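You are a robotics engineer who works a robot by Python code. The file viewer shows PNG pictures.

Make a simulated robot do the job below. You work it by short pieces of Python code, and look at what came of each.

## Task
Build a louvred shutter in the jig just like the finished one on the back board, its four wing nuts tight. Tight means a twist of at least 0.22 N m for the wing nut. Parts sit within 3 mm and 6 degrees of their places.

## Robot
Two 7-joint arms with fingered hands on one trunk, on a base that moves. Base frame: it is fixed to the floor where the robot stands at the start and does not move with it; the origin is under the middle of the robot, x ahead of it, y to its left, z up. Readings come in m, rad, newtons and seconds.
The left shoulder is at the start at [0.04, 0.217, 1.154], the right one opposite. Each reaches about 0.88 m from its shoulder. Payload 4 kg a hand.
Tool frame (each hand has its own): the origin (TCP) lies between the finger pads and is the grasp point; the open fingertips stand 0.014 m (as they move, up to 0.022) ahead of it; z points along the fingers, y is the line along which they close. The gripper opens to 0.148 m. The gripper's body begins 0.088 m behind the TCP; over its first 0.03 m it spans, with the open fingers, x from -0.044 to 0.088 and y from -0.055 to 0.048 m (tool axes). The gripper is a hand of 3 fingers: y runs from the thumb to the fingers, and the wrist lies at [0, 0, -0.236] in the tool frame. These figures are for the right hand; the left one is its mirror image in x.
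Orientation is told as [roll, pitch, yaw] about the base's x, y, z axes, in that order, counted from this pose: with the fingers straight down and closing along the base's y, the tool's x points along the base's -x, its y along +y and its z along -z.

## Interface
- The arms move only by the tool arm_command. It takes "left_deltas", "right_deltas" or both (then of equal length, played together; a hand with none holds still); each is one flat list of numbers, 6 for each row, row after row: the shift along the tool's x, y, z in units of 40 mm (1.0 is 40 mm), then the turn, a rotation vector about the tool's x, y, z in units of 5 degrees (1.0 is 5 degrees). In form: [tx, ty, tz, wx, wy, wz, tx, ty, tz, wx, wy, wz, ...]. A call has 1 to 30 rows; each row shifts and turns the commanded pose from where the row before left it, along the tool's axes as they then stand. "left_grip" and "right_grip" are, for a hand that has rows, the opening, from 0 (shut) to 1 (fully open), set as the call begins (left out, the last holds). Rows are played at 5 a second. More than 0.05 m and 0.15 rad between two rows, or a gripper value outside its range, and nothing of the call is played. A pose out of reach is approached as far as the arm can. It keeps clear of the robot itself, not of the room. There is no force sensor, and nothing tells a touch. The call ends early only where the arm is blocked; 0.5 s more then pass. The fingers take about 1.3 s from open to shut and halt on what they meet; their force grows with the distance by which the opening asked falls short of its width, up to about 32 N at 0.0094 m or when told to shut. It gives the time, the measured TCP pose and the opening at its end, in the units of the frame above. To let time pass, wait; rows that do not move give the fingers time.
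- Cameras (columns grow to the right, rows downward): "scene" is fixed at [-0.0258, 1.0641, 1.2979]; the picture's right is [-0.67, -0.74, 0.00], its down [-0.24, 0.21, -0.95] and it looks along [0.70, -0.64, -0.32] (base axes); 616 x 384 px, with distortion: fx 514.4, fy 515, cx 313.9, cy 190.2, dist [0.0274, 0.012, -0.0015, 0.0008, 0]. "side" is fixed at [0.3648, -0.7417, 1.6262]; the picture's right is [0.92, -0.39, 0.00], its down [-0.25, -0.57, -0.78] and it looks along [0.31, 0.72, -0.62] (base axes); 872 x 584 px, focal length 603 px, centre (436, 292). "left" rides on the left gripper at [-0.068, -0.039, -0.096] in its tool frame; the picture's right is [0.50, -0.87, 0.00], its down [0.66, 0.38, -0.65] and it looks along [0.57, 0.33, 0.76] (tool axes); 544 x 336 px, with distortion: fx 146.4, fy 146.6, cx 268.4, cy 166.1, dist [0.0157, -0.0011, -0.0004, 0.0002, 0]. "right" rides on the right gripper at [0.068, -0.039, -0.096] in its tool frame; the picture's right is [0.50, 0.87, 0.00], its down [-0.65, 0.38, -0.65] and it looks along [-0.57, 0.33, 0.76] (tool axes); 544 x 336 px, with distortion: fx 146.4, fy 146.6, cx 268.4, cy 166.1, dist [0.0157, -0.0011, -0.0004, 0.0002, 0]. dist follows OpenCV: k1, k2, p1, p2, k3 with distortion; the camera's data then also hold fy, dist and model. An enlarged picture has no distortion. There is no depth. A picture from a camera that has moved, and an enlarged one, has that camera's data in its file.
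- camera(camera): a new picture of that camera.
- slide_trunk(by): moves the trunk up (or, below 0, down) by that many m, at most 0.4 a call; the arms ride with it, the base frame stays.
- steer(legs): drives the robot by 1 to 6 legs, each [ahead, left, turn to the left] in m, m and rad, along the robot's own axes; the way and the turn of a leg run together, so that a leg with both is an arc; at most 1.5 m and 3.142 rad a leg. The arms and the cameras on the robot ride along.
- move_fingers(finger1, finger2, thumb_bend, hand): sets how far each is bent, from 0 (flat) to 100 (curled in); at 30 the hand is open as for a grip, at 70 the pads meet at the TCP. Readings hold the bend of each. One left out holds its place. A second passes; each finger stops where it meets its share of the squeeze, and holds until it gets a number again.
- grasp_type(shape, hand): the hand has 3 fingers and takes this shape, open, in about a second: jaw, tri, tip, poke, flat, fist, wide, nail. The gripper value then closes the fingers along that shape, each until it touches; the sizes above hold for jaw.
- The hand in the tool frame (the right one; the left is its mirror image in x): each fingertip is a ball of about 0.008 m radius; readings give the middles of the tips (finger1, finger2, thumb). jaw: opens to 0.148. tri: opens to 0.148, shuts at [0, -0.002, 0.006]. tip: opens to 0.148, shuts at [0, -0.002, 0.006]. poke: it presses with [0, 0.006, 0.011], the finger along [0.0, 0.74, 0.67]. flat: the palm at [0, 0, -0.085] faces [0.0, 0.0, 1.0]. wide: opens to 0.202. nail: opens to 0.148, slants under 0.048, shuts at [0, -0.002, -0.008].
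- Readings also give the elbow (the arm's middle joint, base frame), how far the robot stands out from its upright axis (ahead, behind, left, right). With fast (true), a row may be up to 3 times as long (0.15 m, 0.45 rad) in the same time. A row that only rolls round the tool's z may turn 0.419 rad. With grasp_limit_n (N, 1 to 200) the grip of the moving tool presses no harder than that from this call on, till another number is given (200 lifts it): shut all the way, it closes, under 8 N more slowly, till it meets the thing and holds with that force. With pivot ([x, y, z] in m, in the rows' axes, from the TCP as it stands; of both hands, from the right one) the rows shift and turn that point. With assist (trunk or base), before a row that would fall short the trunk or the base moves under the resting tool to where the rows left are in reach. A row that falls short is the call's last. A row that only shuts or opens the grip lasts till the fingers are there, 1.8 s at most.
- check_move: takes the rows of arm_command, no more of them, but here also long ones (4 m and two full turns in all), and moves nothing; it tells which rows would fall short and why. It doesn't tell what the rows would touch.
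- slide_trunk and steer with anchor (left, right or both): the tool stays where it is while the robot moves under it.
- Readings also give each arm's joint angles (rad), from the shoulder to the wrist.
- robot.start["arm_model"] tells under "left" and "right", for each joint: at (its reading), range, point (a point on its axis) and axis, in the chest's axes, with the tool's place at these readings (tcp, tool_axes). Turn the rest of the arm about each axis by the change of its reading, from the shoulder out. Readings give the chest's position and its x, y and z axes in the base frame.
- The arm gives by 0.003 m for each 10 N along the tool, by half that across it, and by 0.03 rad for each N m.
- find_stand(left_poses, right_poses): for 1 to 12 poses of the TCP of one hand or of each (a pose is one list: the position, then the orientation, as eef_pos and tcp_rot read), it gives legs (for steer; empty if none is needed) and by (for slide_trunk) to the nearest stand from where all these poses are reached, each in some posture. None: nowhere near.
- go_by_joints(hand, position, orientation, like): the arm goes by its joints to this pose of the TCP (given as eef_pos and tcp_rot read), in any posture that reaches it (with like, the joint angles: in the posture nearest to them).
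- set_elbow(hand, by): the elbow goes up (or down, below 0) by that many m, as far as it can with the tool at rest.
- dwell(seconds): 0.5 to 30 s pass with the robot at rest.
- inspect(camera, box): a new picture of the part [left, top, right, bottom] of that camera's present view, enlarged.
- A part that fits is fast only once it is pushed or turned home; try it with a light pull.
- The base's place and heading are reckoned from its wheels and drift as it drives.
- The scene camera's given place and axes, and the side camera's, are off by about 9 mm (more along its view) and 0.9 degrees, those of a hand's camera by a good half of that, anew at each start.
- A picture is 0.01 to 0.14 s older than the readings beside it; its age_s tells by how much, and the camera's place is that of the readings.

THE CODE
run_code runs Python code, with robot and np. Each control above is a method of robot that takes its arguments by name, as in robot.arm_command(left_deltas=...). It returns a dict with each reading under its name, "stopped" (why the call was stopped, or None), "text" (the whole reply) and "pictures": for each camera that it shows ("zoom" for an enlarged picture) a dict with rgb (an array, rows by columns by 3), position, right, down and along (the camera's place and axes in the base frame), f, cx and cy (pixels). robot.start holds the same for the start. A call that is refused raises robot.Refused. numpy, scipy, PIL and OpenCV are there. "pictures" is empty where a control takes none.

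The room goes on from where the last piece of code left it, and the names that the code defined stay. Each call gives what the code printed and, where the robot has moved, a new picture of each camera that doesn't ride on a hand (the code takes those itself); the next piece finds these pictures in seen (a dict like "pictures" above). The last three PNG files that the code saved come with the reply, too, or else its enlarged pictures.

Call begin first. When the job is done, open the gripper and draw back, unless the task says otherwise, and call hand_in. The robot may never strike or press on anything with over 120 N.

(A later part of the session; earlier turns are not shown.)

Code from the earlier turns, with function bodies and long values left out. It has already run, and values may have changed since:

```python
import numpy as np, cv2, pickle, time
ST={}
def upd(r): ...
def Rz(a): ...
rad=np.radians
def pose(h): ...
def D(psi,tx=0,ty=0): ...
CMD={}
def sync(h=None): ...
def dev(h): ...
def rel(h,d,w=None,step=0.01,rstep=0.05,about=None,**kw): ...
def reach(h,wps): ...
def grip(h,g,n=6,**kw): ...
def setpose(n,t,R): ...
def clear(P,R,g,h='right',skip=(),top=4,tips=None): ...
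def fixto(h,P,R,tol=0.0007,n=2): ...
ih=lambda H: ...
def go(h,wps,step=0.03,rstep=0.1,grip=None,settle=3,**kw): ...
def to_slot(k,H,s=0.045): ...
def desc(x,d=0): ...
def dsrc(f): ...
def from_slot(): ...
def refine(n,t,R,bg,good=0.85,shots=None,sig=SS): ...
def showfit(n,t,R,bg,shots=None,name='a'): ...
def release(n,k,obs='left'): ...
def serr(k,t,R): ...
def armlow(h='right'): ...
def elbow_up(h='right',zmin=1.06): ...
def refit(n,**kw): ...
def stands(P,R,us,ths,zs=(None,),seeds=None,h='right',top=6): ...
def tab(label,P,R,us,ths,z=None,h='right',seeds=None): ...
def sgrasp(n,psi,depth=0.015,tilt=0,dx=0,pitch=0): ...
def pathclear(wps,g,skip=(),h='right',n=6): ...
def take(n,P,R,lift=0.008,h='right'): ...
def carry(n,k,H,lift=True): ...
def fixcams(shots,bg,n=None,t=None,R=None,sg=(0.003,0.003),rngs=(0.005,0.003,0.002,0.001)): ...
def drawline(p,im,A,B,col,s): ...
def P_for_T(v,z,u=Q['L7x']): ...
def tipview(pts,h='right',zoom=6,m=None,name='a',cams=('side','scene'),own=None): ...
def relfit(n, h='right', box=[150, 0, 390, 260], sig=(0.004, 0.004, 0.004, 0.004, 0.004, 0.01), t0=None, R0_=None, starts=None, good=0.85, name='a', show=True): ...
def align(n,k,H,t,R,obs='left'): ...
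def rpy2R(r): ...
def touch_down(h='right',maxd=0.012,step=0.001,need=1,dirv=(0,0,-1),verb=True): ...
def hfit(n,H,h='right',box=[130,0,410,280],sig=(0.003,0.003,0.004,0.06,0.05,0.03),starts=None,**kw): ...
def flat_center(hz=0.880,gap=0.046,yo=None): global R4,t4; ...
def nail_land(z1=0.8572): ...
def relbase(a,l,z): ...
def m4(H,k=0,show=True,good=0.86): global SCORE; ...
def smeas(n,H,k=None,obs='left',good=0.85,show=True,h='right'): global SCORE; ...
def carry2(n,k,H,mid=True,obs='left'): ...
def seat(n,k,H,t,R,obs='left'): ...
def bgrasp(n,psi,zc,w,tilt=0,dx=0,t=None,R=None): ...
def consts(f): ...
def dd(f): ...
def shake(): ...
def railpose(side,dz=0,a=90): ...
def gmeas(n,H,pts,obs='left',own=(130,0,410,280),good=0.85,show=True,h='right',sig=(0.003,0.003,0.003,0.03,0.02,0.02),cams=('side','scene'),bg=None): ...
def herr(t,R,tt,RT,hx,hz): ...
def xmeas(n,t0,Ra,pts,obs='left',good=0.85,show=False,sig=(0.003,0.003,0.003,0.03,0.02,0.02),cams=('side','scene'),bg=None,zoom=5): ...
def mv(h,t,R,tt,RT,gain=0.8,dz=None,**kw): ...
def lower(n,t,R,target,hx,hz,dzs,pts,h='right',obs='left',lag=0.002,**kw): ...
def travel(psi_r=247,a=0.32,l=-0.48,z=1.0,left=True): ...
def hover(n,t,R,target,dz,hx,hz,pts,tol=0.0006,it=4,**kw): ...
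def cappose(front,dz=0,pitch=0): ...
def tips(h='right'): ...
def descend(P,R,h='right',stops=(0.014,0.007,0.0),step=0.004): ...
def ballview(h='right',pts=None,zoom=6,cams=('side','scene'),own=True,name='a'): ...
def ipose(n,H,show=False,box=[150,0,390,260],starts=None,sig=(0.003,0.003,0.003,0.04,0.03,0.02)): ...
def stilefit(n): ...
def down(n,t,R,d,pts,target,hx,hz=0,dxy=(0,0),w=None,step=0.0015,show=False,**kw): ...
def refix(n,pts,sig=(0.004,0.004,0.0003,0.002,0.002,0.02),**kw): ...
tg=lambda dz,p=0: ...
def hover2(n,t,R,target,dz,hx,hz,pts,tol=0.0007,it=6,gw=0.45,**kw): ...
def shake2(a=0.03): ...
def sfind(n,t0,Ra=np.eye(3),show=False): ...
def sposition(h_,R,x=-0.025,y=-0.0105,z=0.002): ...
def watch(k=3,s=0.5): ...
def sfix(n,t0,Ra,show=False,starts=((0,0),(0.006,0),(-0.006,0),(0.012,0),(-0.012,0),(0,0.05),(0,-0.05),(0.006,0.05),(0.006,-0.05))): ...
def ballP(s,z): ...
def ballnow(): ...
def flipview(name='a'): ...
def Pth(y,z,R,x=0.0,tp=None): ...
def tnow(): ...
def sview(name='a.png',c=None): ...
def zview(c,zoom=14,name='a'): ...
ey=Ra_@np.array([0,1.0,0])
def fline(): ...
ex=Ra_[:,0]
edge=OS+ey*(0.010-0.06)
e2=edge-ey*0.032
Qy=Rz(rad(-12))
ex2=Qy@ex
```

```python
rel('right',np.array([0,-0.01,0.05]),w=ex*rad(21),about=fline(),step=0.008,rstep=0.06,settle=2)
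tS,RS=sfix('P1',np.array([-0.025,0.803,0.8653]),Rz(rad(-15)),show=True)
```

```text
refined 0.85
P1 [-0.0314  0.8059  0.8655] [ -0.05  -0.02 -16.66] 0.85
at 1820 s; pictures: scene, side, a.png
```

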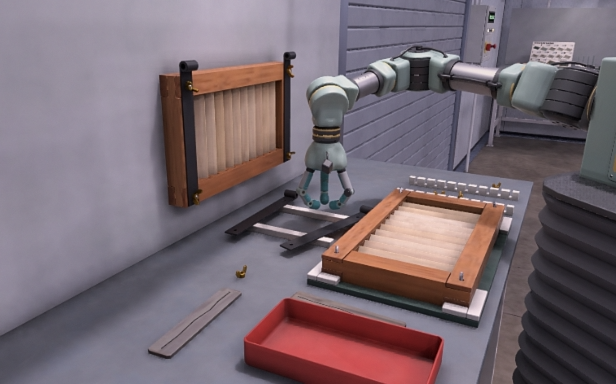

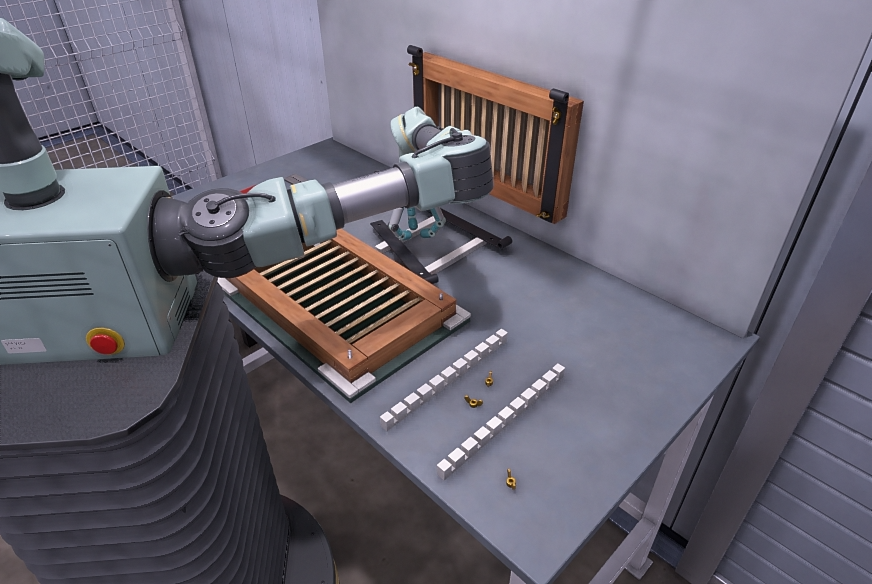

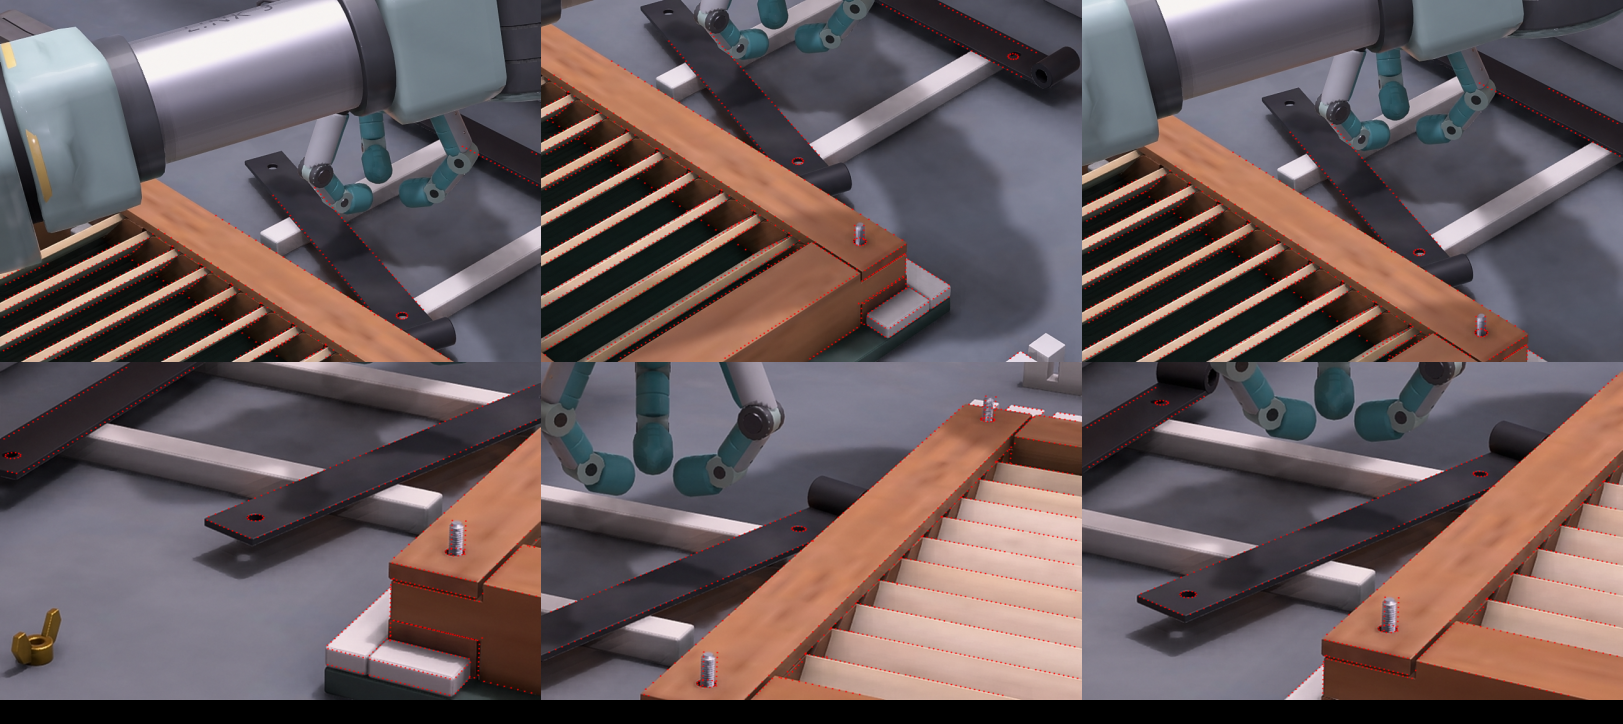

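```python
setpose('P1',tS,Rz(rad(-16.66)))
r=upd(robot.grasp_type(shape='jaw',hand='right'))
grip('right',0.07,8,grasp_limit_n=8)
Rs_=Rz(rad(-16.66)); Rg=Rs_@D(90)
Pc=tS+Rs_@np.array([0.042,0.005,0.0031+0.014])
print(Pc,clear(Pc,Rg,0.07,skip=('P1',)))
print(reach('right',[(Pc+[0,0,0.02],Rg),(Pc,Rg),(Pc+[0,0.055,0],D(90))]))
go('right',[(Pc+[0,0,0.02],Rg)])
fixto('right',Pc+[0,0,0.006],Rg)
hit,d_=touch_down('right',maxd=0.012,step=0.0012,need=1) if False else (None,None)
f0=tips().copy()
for i in range(8):
    rel('right',[0,0,-0.0012],step=0.002,settle=2)
    ch=np.abs(tips()-f0).max(1); print(np.round((pose('right')[0]-Pc)*1000,1),ch,dev('right')[0])
    if ch.max()>1e-6: break
sview('a',c=Pc)
```

```text
grip 0.0106 [[0.0105, 0.0074, 0.0058], [-0.012, 0.0062, 0.0068], [-0.0002, -0.0132, 0.006]] [-0.4 -0.9  0.4] [ 2.6 -3.1 -3.5]
[0.0103 0.7986 0.8826] [('bench', 18.8), ('C1', 20.9), ('SA', 25.9), ('mat', 26.0)]
(True, 'every row is in reach')
fixto [-0.8 -1.7 -0.3] [-1.6  1.5 -2.1]
[0.9 1.5 5.2] [0. 0. 0.] [-0.1 -0.4  0.1]
[0.8 1.6 5. ] [0. 0. 0.] [-0.2 -0.4  1.1]
[0.4 0.7 4.8] [0. 0. 0.] [-0.7 -1.3  2.1]
[0.4 1.1 3.1] [0. 0. 0.] [-0.6 -0.8  1.6]
[0.4 1.2 2.3] [0. 0. 0.] [-0.7 -0.7  2. ]
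[0.4 1.  2.1] [0.001  0.     0.0008] [-0.6 -0.9  3. ]
at 1833 s; pictures: scene, side, a.png
```

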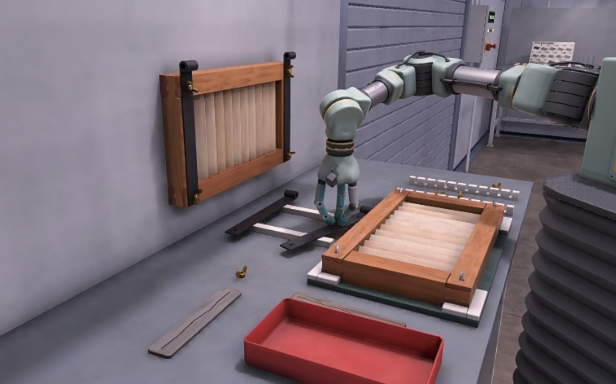

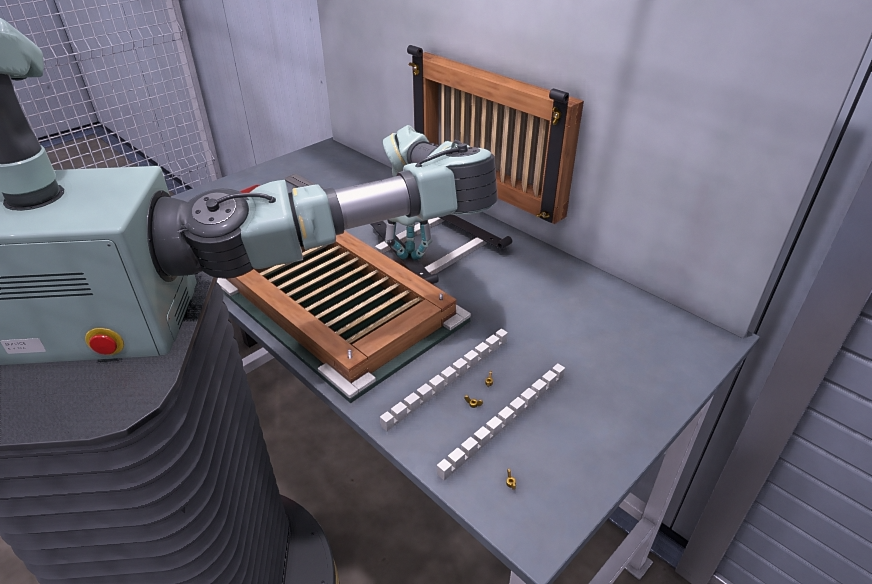

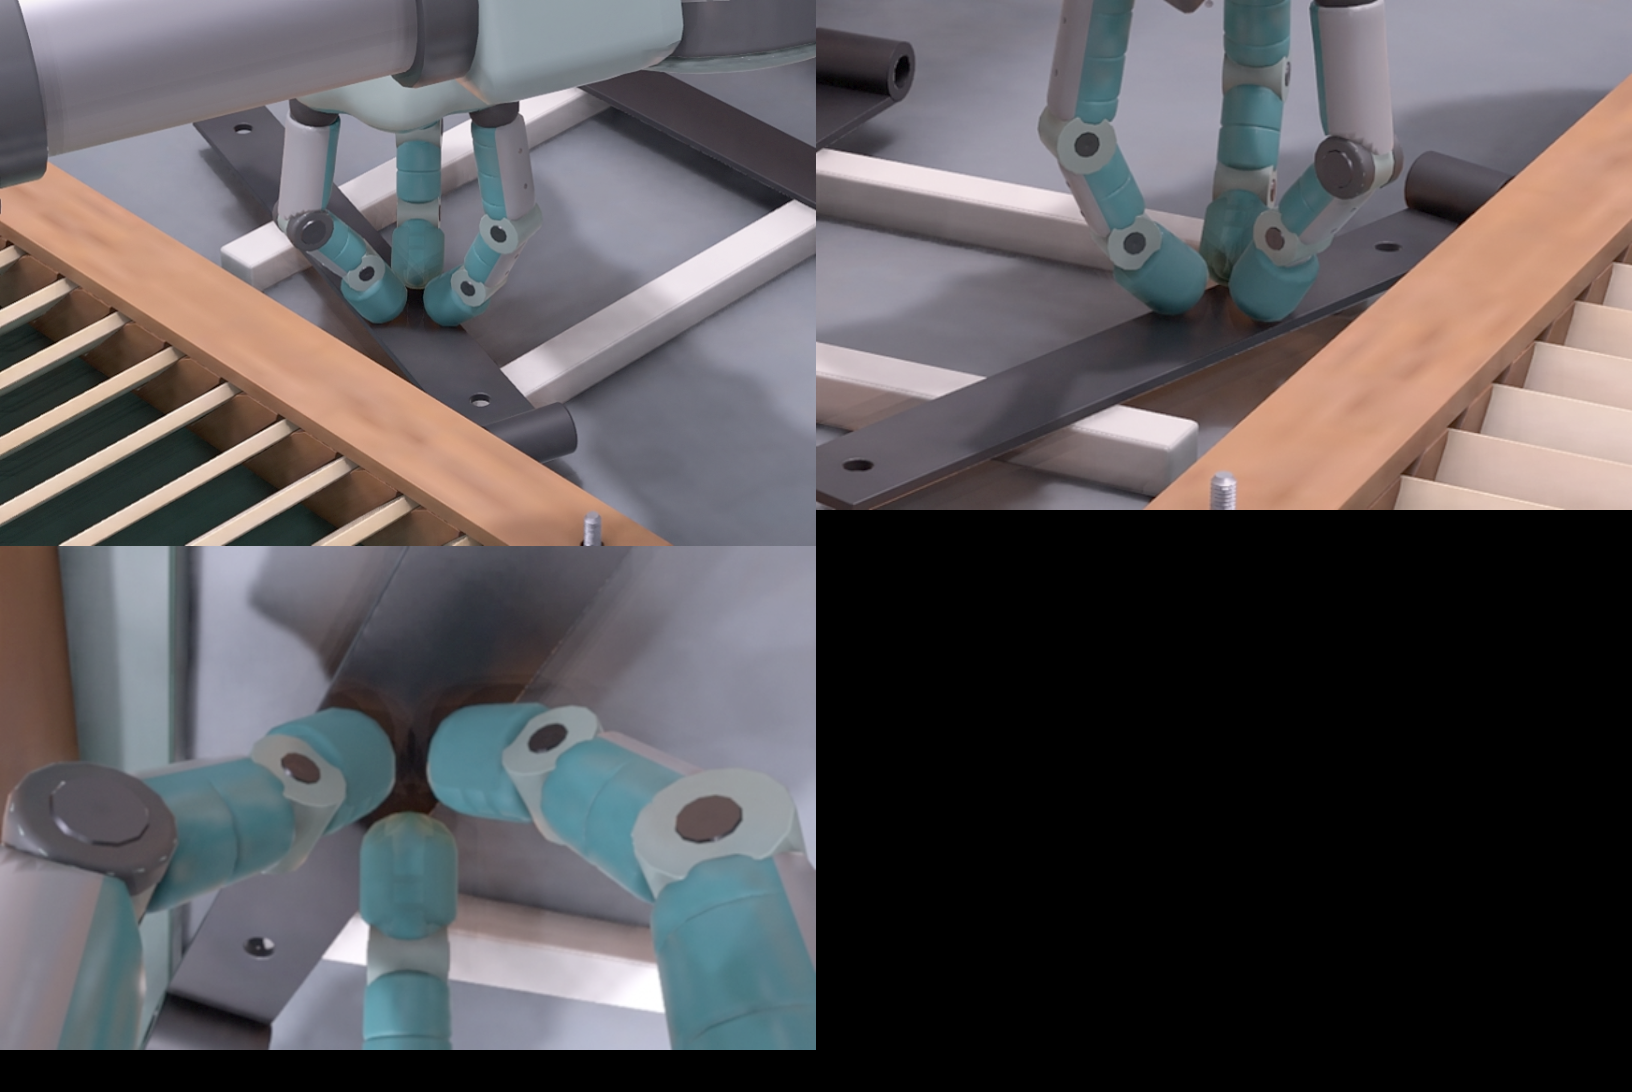

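```python
rel('right',[0,0,-0.002],step=0.002,settle=1)
rel('right',[0,0.02,0],w=np.array([0,0,rad(6)]),step=0.003,rstep=0.03,settle=1)
print(np.round((pose('right')[0]-Pc)*1000,1),dev('right'))
sview('a',c=Pc+[0,0.02,0])
```

```text
[ 0.4 19.9  2.5] (array([-0.6, -2. ,  5.4]), array([ 0. , -0. , -2.6]))
at 1835 s; pictures: scene, side, a.png
```

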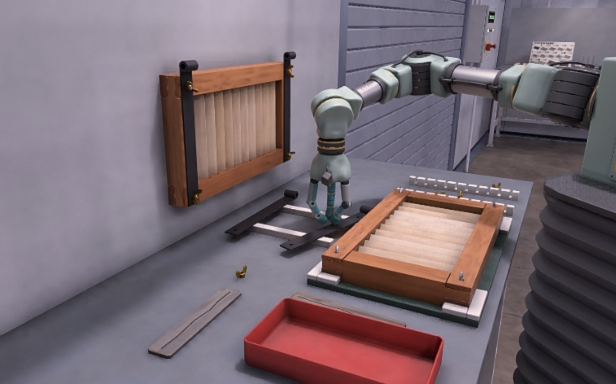

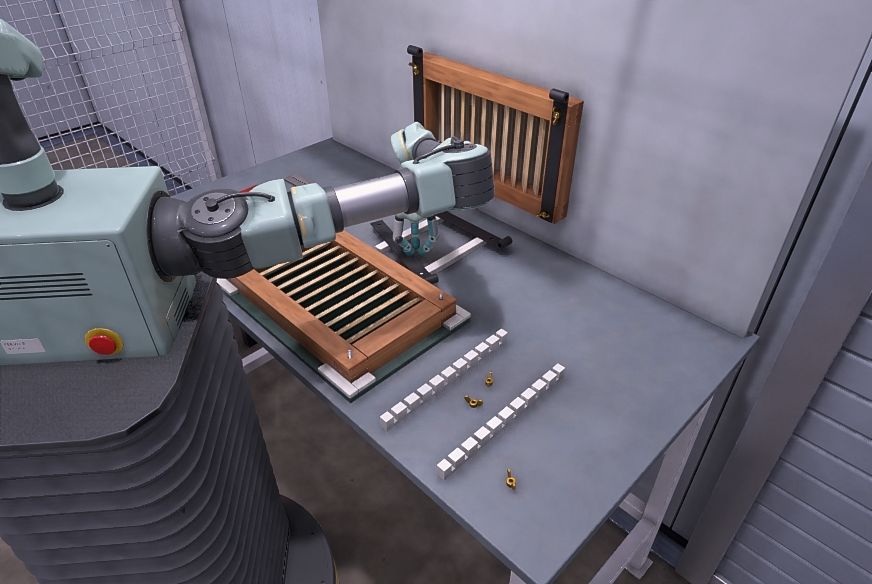

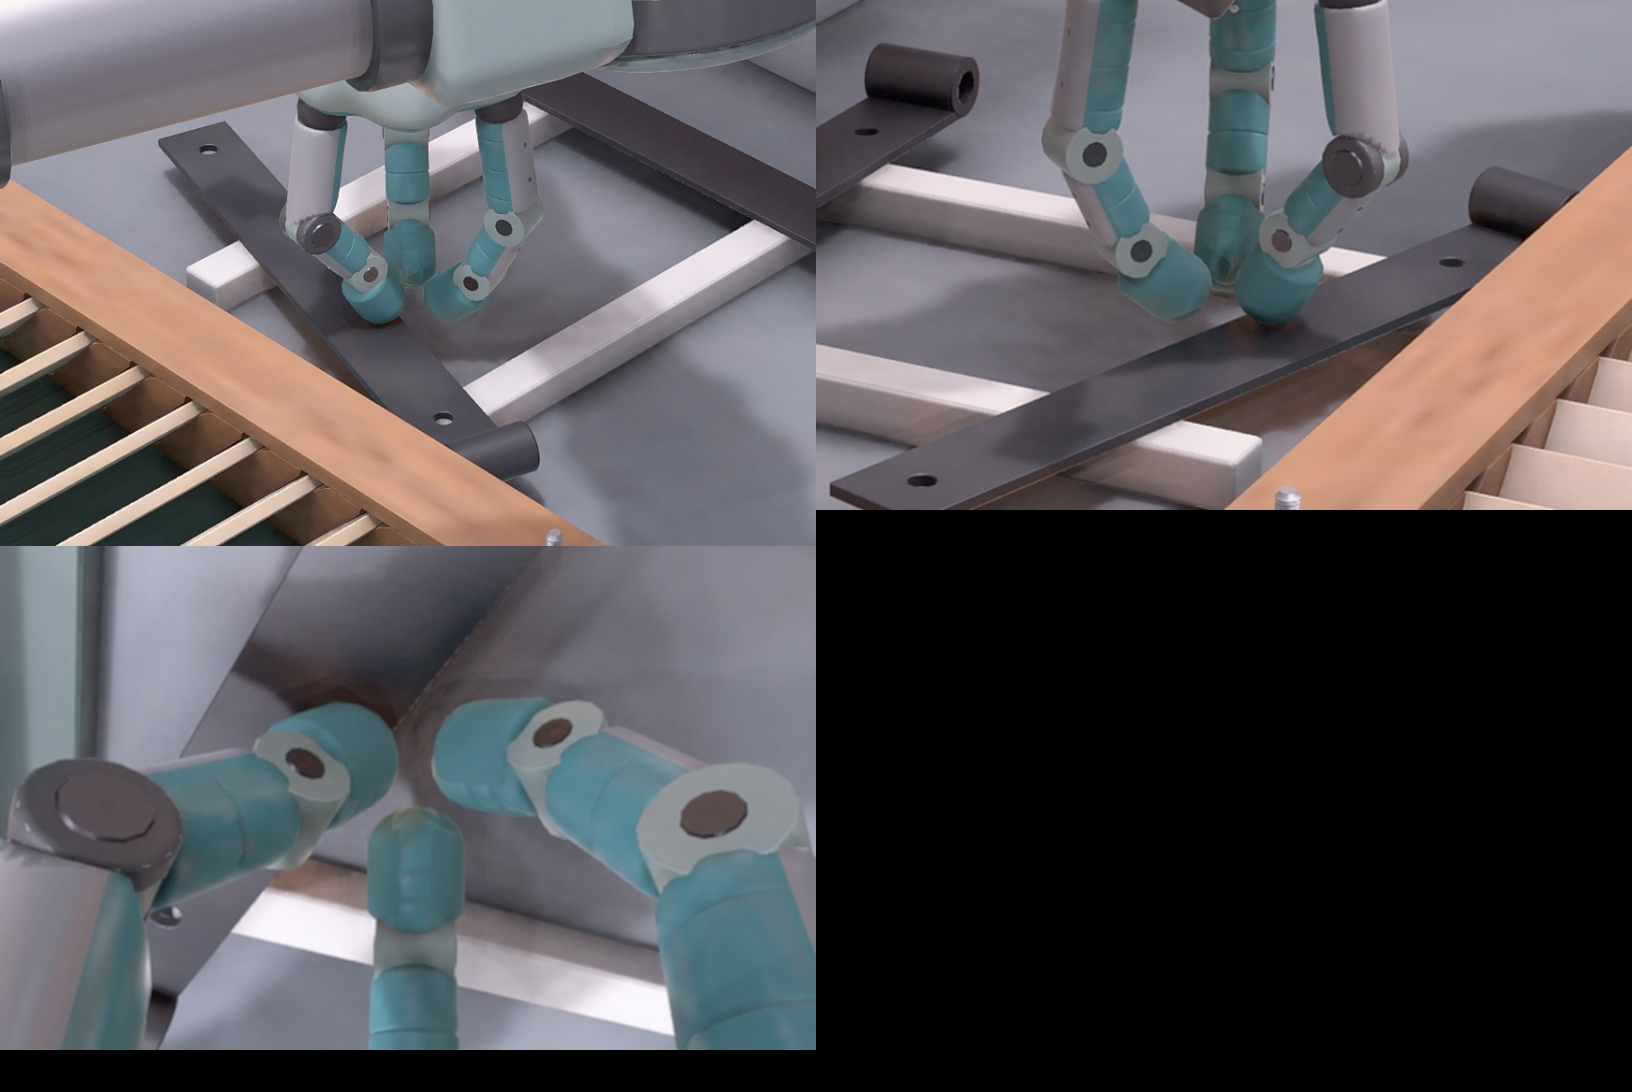

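```python
rel('right',[0,0,0.025],step=0.006)
grip('right',0.058/0.148,5,grasp_limit_n=6)
tS,RS=sfix('P1',tS,Rs_,show=False)
Rs_=Rz(np.arctan2(RS[1,0],RS[0,0])); Rg=Rs_@D(90)
Pc=np.array([tS[0],tS[1],0.8653])+Rs_@np.array([0.033,0.008,0.0005+0.006])
print(Pc,clear(Pc,Rg,0.058/0.148))
go('right',[(Pc+[0,0,0.03],Rg)])
fixto('right',Pc+[0,0,0.016],Rg)
descend(Pc,Rg,[0.008,0.003,0.0])
sview('a',c=Pc)
```

```text
grip 0.0571 [[0.0317, 0.0181, 0.0058], [-0.0324, 0.018, 0.0058], [0.0002, -0.0365, 0.0053]] [-0.4 -1.2  0.3] [ 4.2 -4.9 -1.5]
  refined 0.84
P1 [-0.0313  0.806   0.8655] [ -0.03  -0.03 -16.68] 0.84
[0.0026 0.8042 0.8718] [('P1', 2.7), ('bench', 8.0), ('mat', 9.0), ('C1', 10.5)]
fixto [ 0.6 -0.2 -1.4] [ 1.3 -2.5 -2.3]
Traceback (most recent call last):
  File "code308", line 10, in <module>
    descend(Pc,Rg,[0.008,0.003,0.0])
    ~~~~~~~^^^^^^^^^^^^^^^^^^^^^^^^^
  File "code228", line 3, in descend
    f0=tips(h).copy()
       ~~~~^^^
  File "code228", line 1, in tips
    def tips(h='right'): return np.array(ST[h+'_fingertips'])
                                            ~^~~~~~~~~~~~~~
TypeError: can only concatenate list (not "str") to list
at 1842 s; pictures: scene, side, 4733_zoom.png, 4734_zoom.png, 4735_zoom.png
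```

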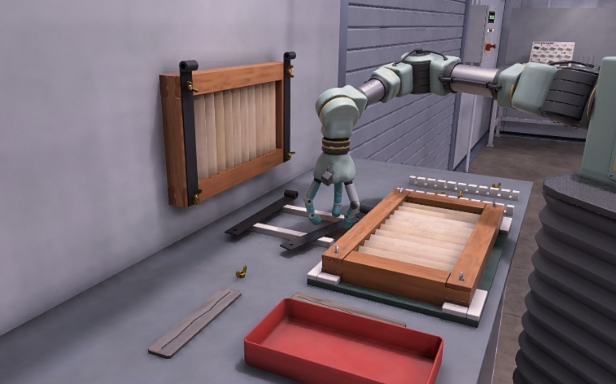

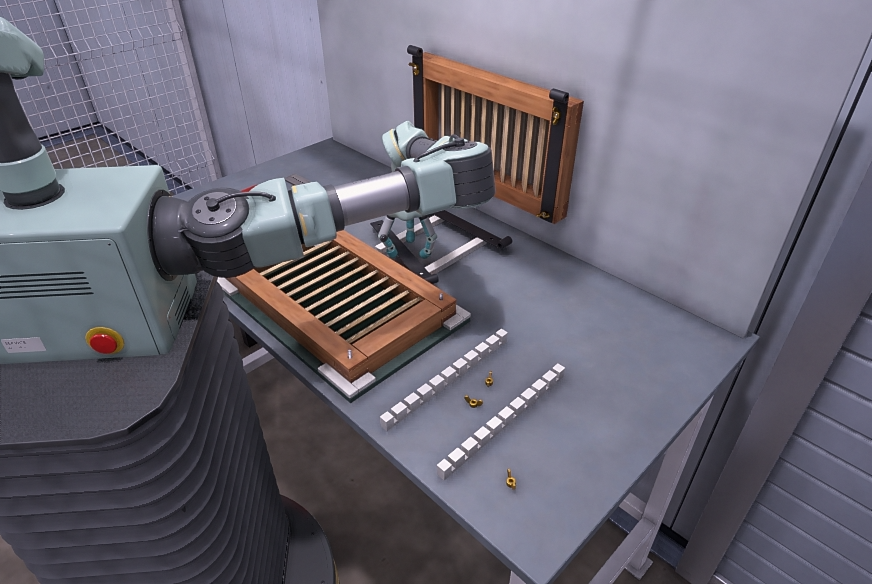

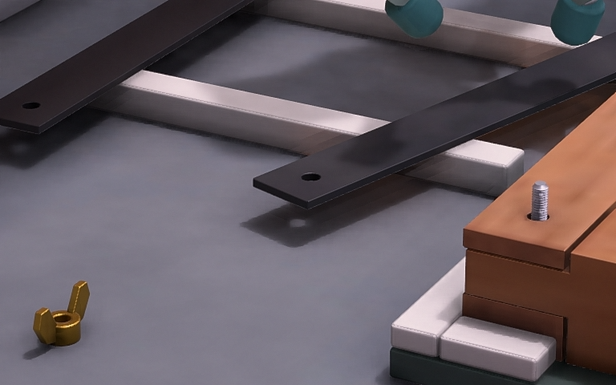

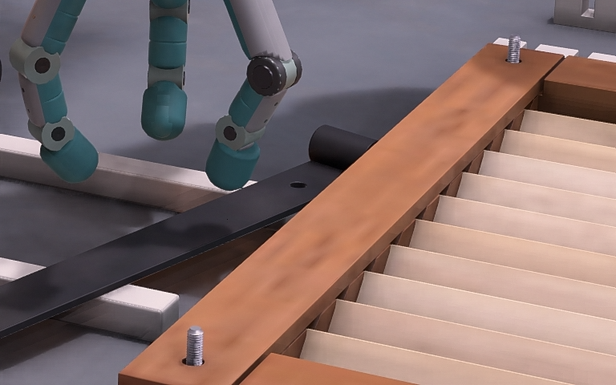

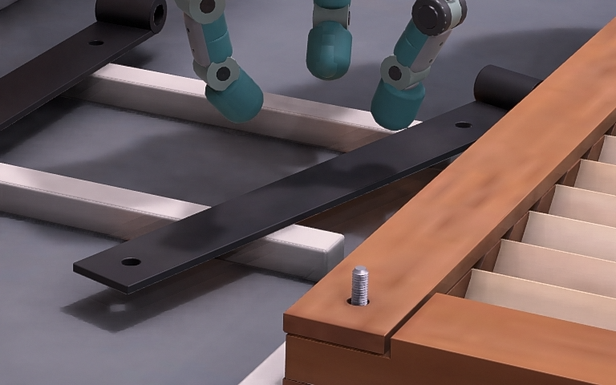

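```python
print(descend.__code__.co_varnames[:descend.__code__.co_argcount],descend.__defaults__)
descend(Pc,Rg,stops=[0.008,0.003,0.0,0.0])
sview('a',c=Pc)
```

```text
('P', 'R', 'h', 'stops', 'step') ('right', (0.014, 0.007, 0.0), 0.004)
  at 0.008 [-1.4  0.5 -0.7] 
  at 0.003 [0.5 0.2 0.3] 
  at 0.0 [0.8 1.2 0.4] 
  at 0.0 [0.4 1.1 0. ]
at 1847 s; pictures: scene, side, a.png
```

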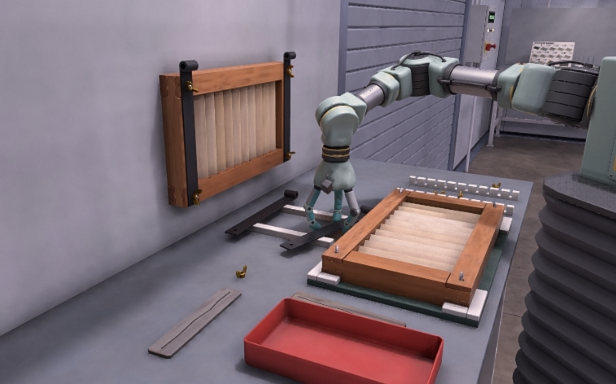

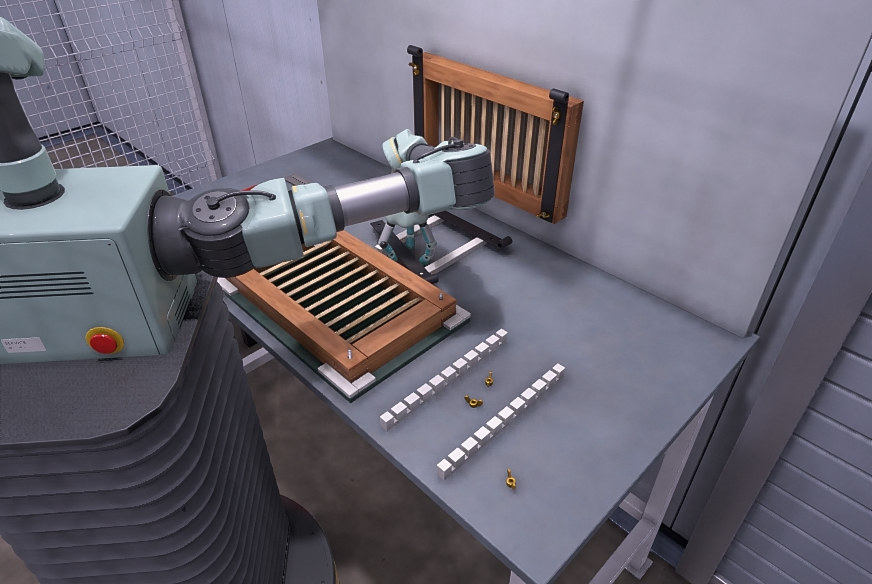

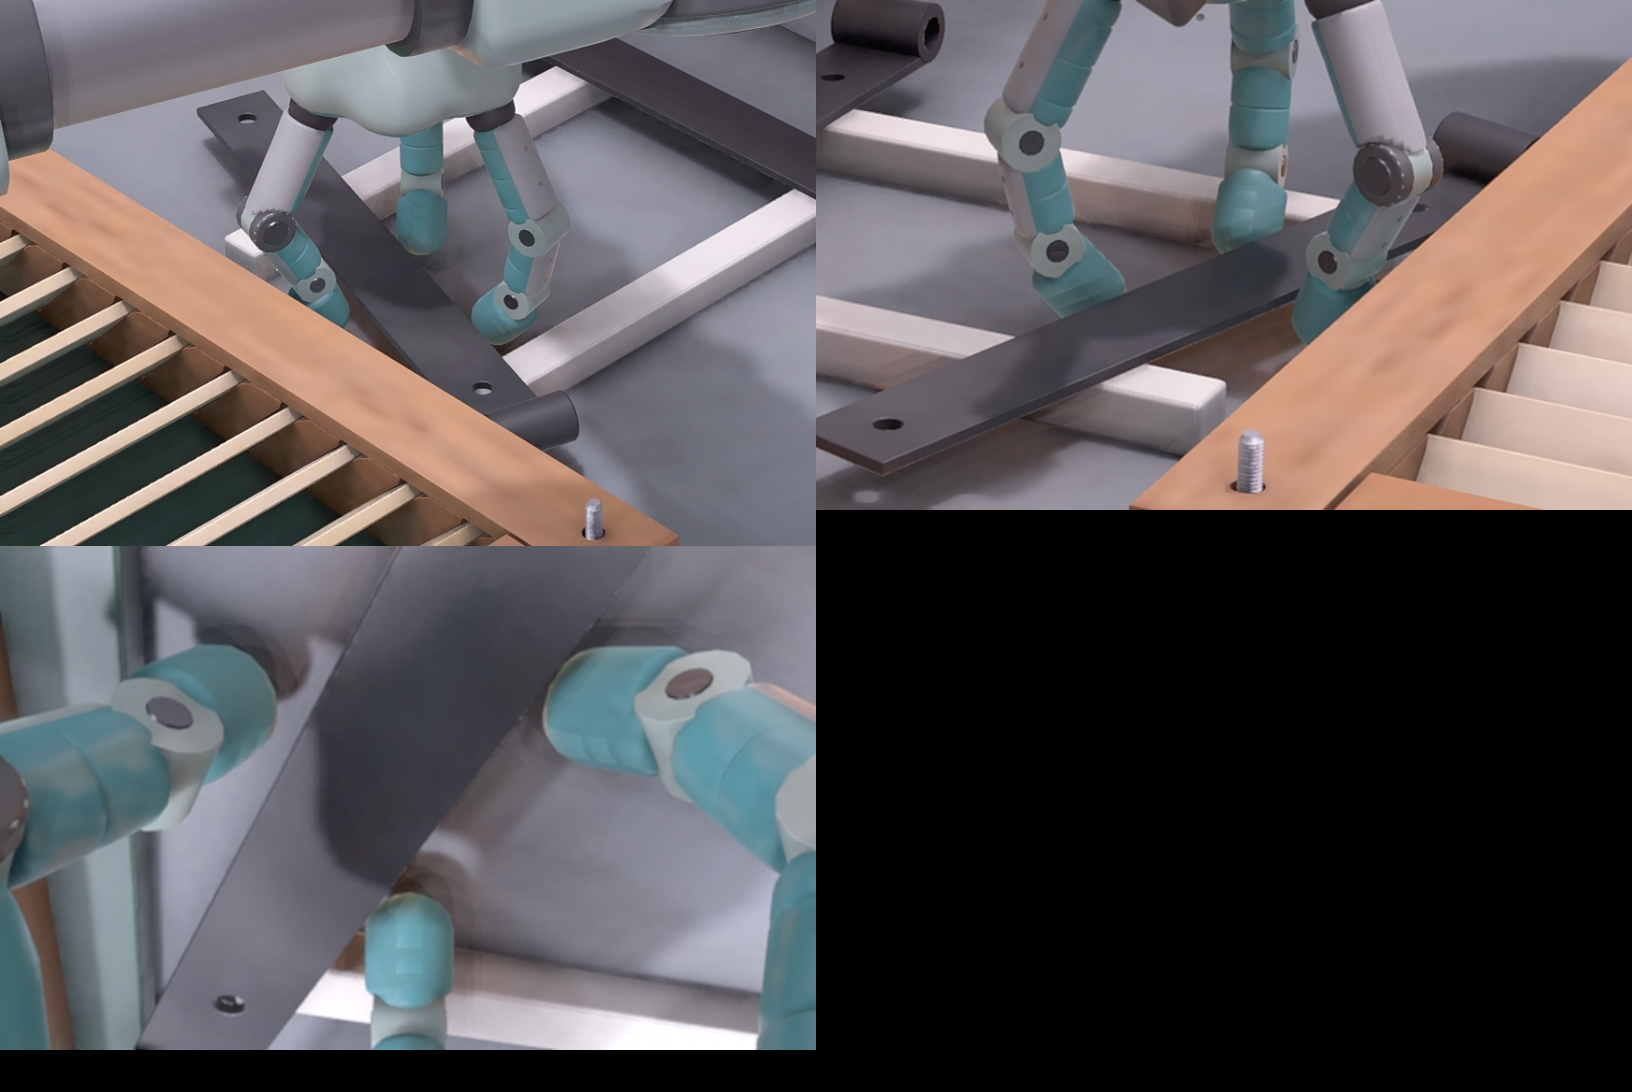

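```python
grip('right',0.040/0.148,5,grasp_limit_n=6)
c_=np.array([tS[0],tS[1],0.8653])+Rs_@np.array([0.033,0,0])
rel('right',[0.001,0.054,0],w=np.array([0,0,rad(16.7)]),about=c_,step=0.004,rstep=0.03,settle=2)
print(ST['right_opening'],tips(),dev('right'))
sview('a',c=c_+[0,0.054,0])
tS,RS=sfix('P1',np.array([-0.0315,0.8505,0.8653]),np.eye(3),show=False)
```

```text
grip 0.0423 [[0.0221, 0.013, 0.0046], [-0.0218, 0.0154, 0.0054], [-0.0005, -0.0285, 0.0059]] [-0.7 -1.4  0.3] [ 4.4  0.7 -3.9]
0.0433 [[ 0.0221  0.013   0.0046]
 [-0.0234  0.0134  0.0039]
 [-0.0011 -0.0296  0.0063]] (array([0.2, 0.2, 0.7]), array([ 3. , -3. , -0.4]))
  refined 0.932
P1 [-0.0313  0.851   0.8654] [-0.3  -0.04 -0.59] 0.93
at 1852 s; pictures: scene, side, a.png
```

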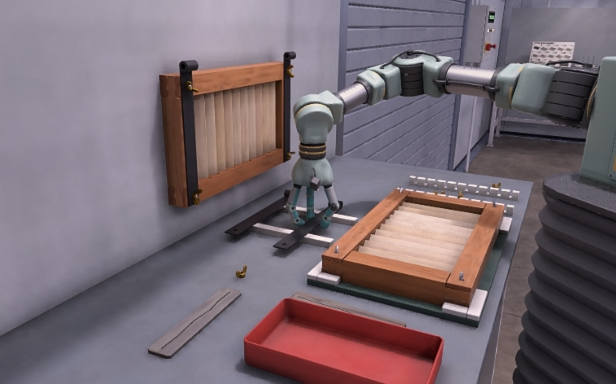

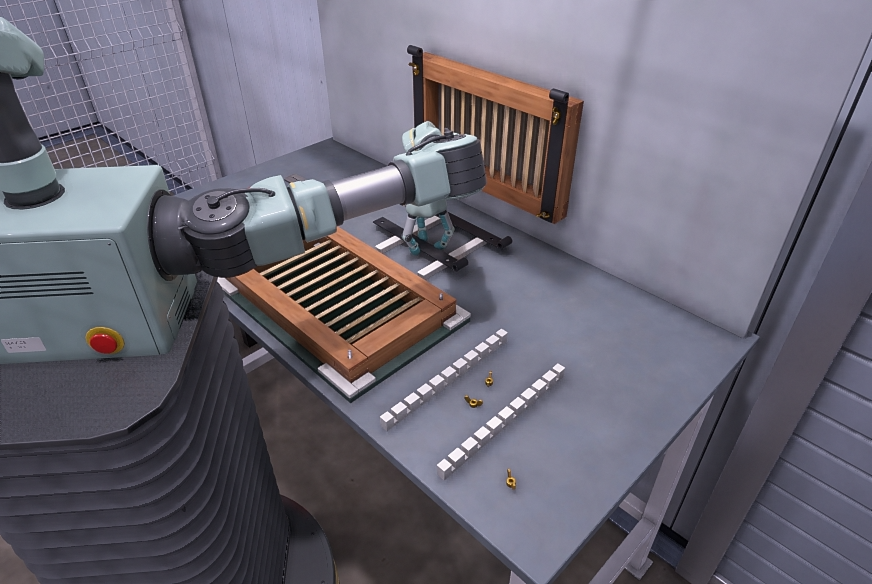

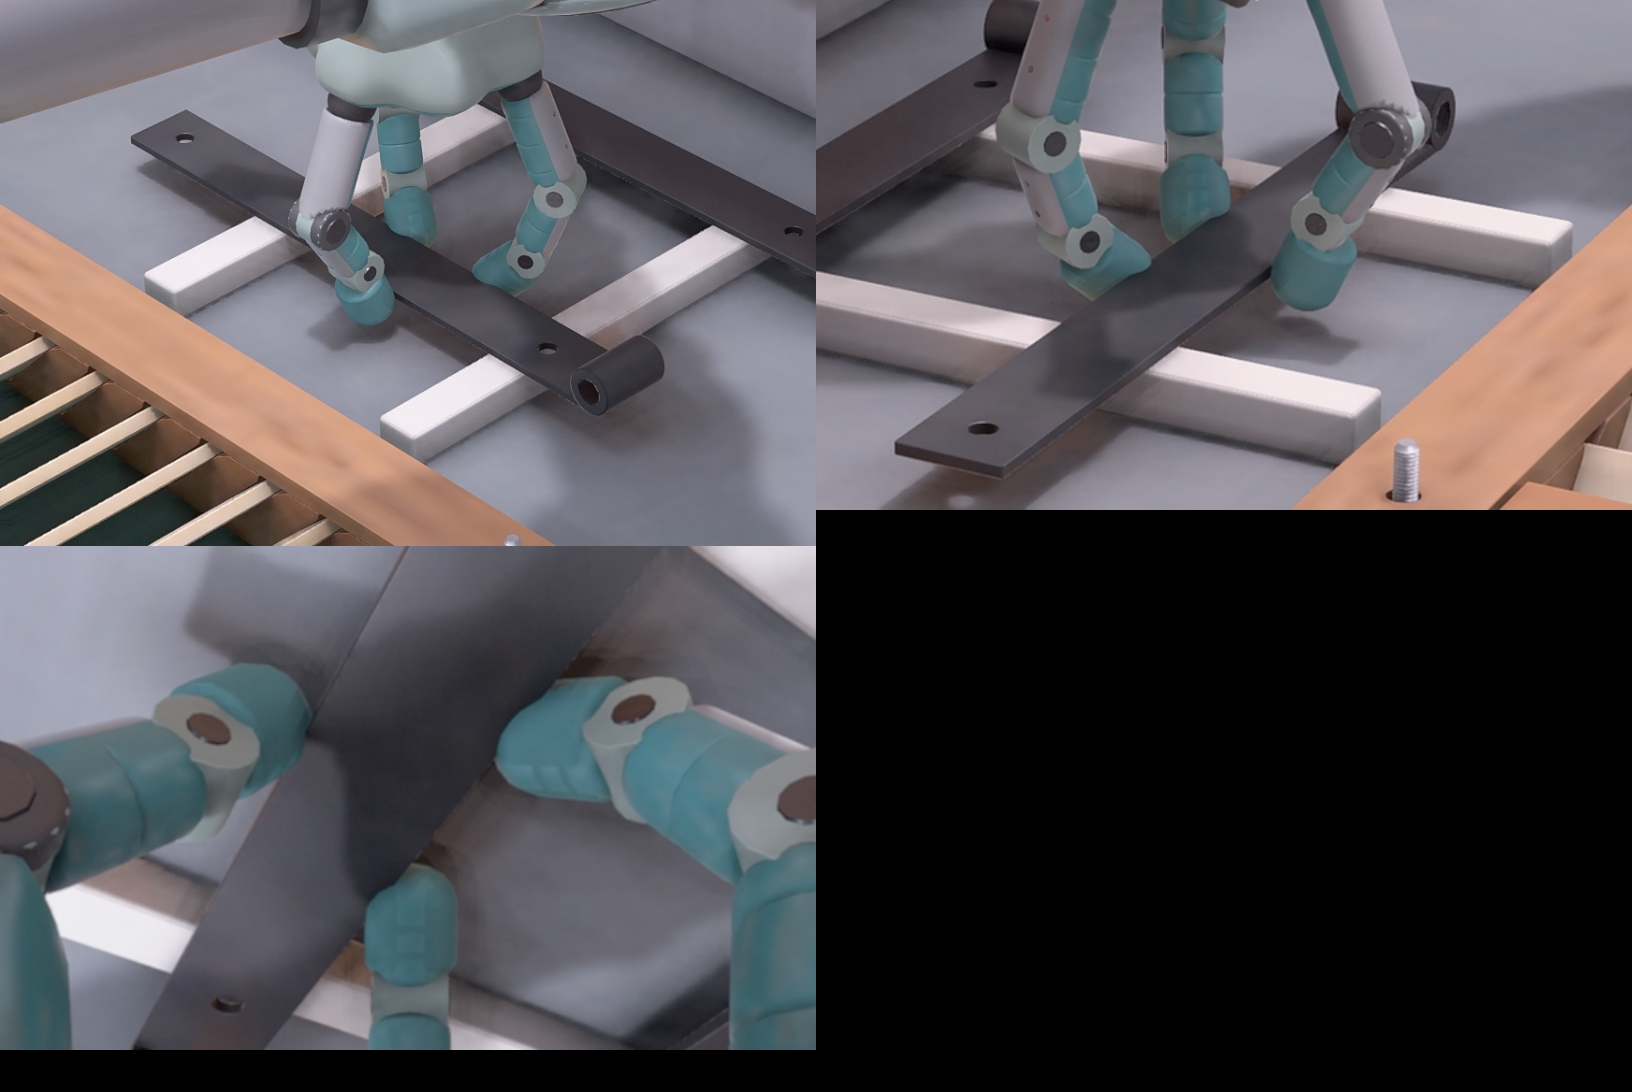

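```python
setpose('P1',np.array([tS[0],tS[1],0.8653]),Rz(rad(-0.6)))
grip('right',0.060/0.148,4)
rel('right',[0,0,0.06],step=0.01)
sync()
Pt_=np.array([0.003,0.845,0.94])
wps_=[(Pt_,D(30)),(Pt_,D(-30)),(Pt_,D(-90.6))]
print(reach('right',wps_))
go('right',wps_)
r=upd(robot.grasp_type(shape='nail',hand='right'))
grip('right',0.057/0.148,6,grasp_limit_n=5)
print(ST['right_joint angles'],ST['right_elbow'])
for lab,P_,R_ in [('pick',np.array([0.003,0.845,0.863]),D(270)),('R',np.array([0.206,0.635,0.905]),D(0)),('L',np.array([-0.19,0.635,0.905]),D(0))]:
    tab(lab,P_,R_,[-0.3,-0.15,0,0.15,0.3],[-25,0,25,50,70])
```

```text
grip 0.0612 [[0.0329, 0.0188, 0.0062], [-0.0336, 0.0189, 0.007], [0.0002, -0.0375, 0.0063]] [0.2 0.3 0.9] [ 1.  -4.  -2.4]
(True, 'every row is in reach')
grip 0.0568 [[0.0326, 0.0179, -0.0031], [-0.0318, 0.018, -0.0029], [0.001, -0.0374, -0.0032]] [-0.1  0.2  1.5] [3.  1.  0.2]
[1.796, 1.319, -1.838, 1.614, -2.096, 1.833, 0.586] [0.7341, 0.0282, 1.1914]
pick  cols th [-25, 0, 25, 50, 70]
  u -0.3    --      0.48/0.51  0.84/1.14  0.66/1.44  0.39/1.51
  u -0.15    --      0.53/0.56  0.82/1.23  0.79/1.62  0.43/1.80
  u 0    --         --      0.78/1.05  0.74/1.58  0.59/1.87
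  u 0.15    --         --         --      0.83/1.31  0.74/1.71
  u 0.3    --         --         --      0.56/0.59  0.81/1.32
R  cols th [-25, 0, 25, 50, 70]
  u -0.3 0.74/0.91  0.76/1.53  0.58/1.68  0.21/1.65     --    
  u -0.15 0.74/1.31  0.67/1.85  0.46/2.05  0.21/2.13  0.01/2.06
  u 0 0.53/1.42  0.57/1.94  0.30/2.22  0.08/2.43  0.04/2.47
  u 0.15 0.21/1.28  0.70/1.82  0.37/2.14  0.04/2.48     --    
  u 0.3    --      0.37/1.47  0.67/1.84  0.26/2.25     --    
L  cols th [-25, 0, 25, 50, 70]
  u -0.3 0.34/1.36  0.63/1.89  0.32/2.20  0.02/2.49     --    
  u -0.15    --      0.51/1.62  0.54/1.97  0.15/2.36     --    
  u 0    --      0.09/1.09  0.66/1.54  0.51/2.00  0.17/2.35
  u 0.15    --         --      0.16/0.72  0.75/1.45  0.64/1.88
  u 0.3    --         --         --         --      0.76/1.19
at 1867 s; pictures: scene, side
```

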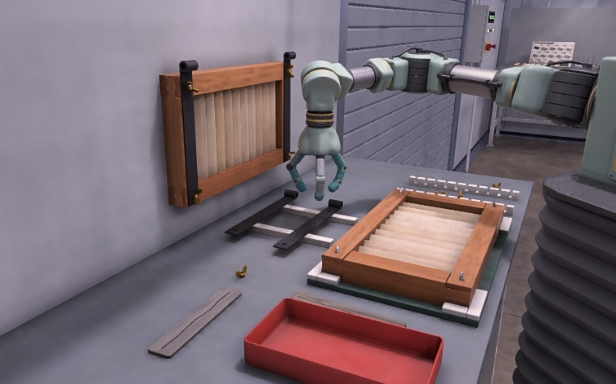

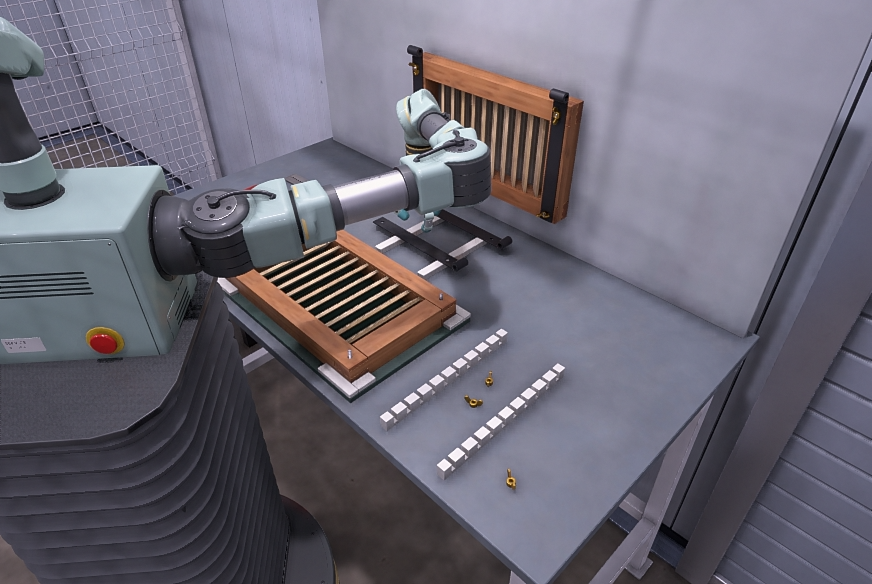

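```python
tS,RS=sfix('P1',np.array([tS[0],tS[1],0.8653]),Rz(rad(-0.6)),show=False)
Ra_=Rz(np.arctan2(RS[1,0],RS[0,0])); ex,ey=Ra_[:,0],Ra_[:,1]
OS=np.array([tS[0],tS[1],0.8653])+Ra_@np.array([0.035,0,0])
Rg=Ra_@D(270); Pc=OS+Ra_@np.array([0,-0.0088,-0.0028])
go('right',[(Pc+[0,0,0.035],Rg)])
fixto('right',Pc+[0,0,0.022],Rg)
descend(Pc,Rg,stops=[0.012,0.005,0.0,0.0])
print(tnow())
sview('a')
```

```text
refined 0.898
P1 [-0.0314  0.8509  0.8654] [-0.32 -0.03 -0.58] 0.9
fixto [-1.7 -0.4  0.1] [-3.  -1.   0.2]
  at 0.012 [ 0.9 -0.1  0.6] 
  at 0.005 [-0.8 -0.6 -1.2] 
  at 0.0 [-0.5  0.1  0.2] 
  at 0.0 [-0.5  0.1  0.4] 
[[32.1, -26.6, 0.6], [-32.3, -26.7, 0.5], [0.5, 28.7, 0.9]]
at 1875 s; pictures: scene, side, a.png
```

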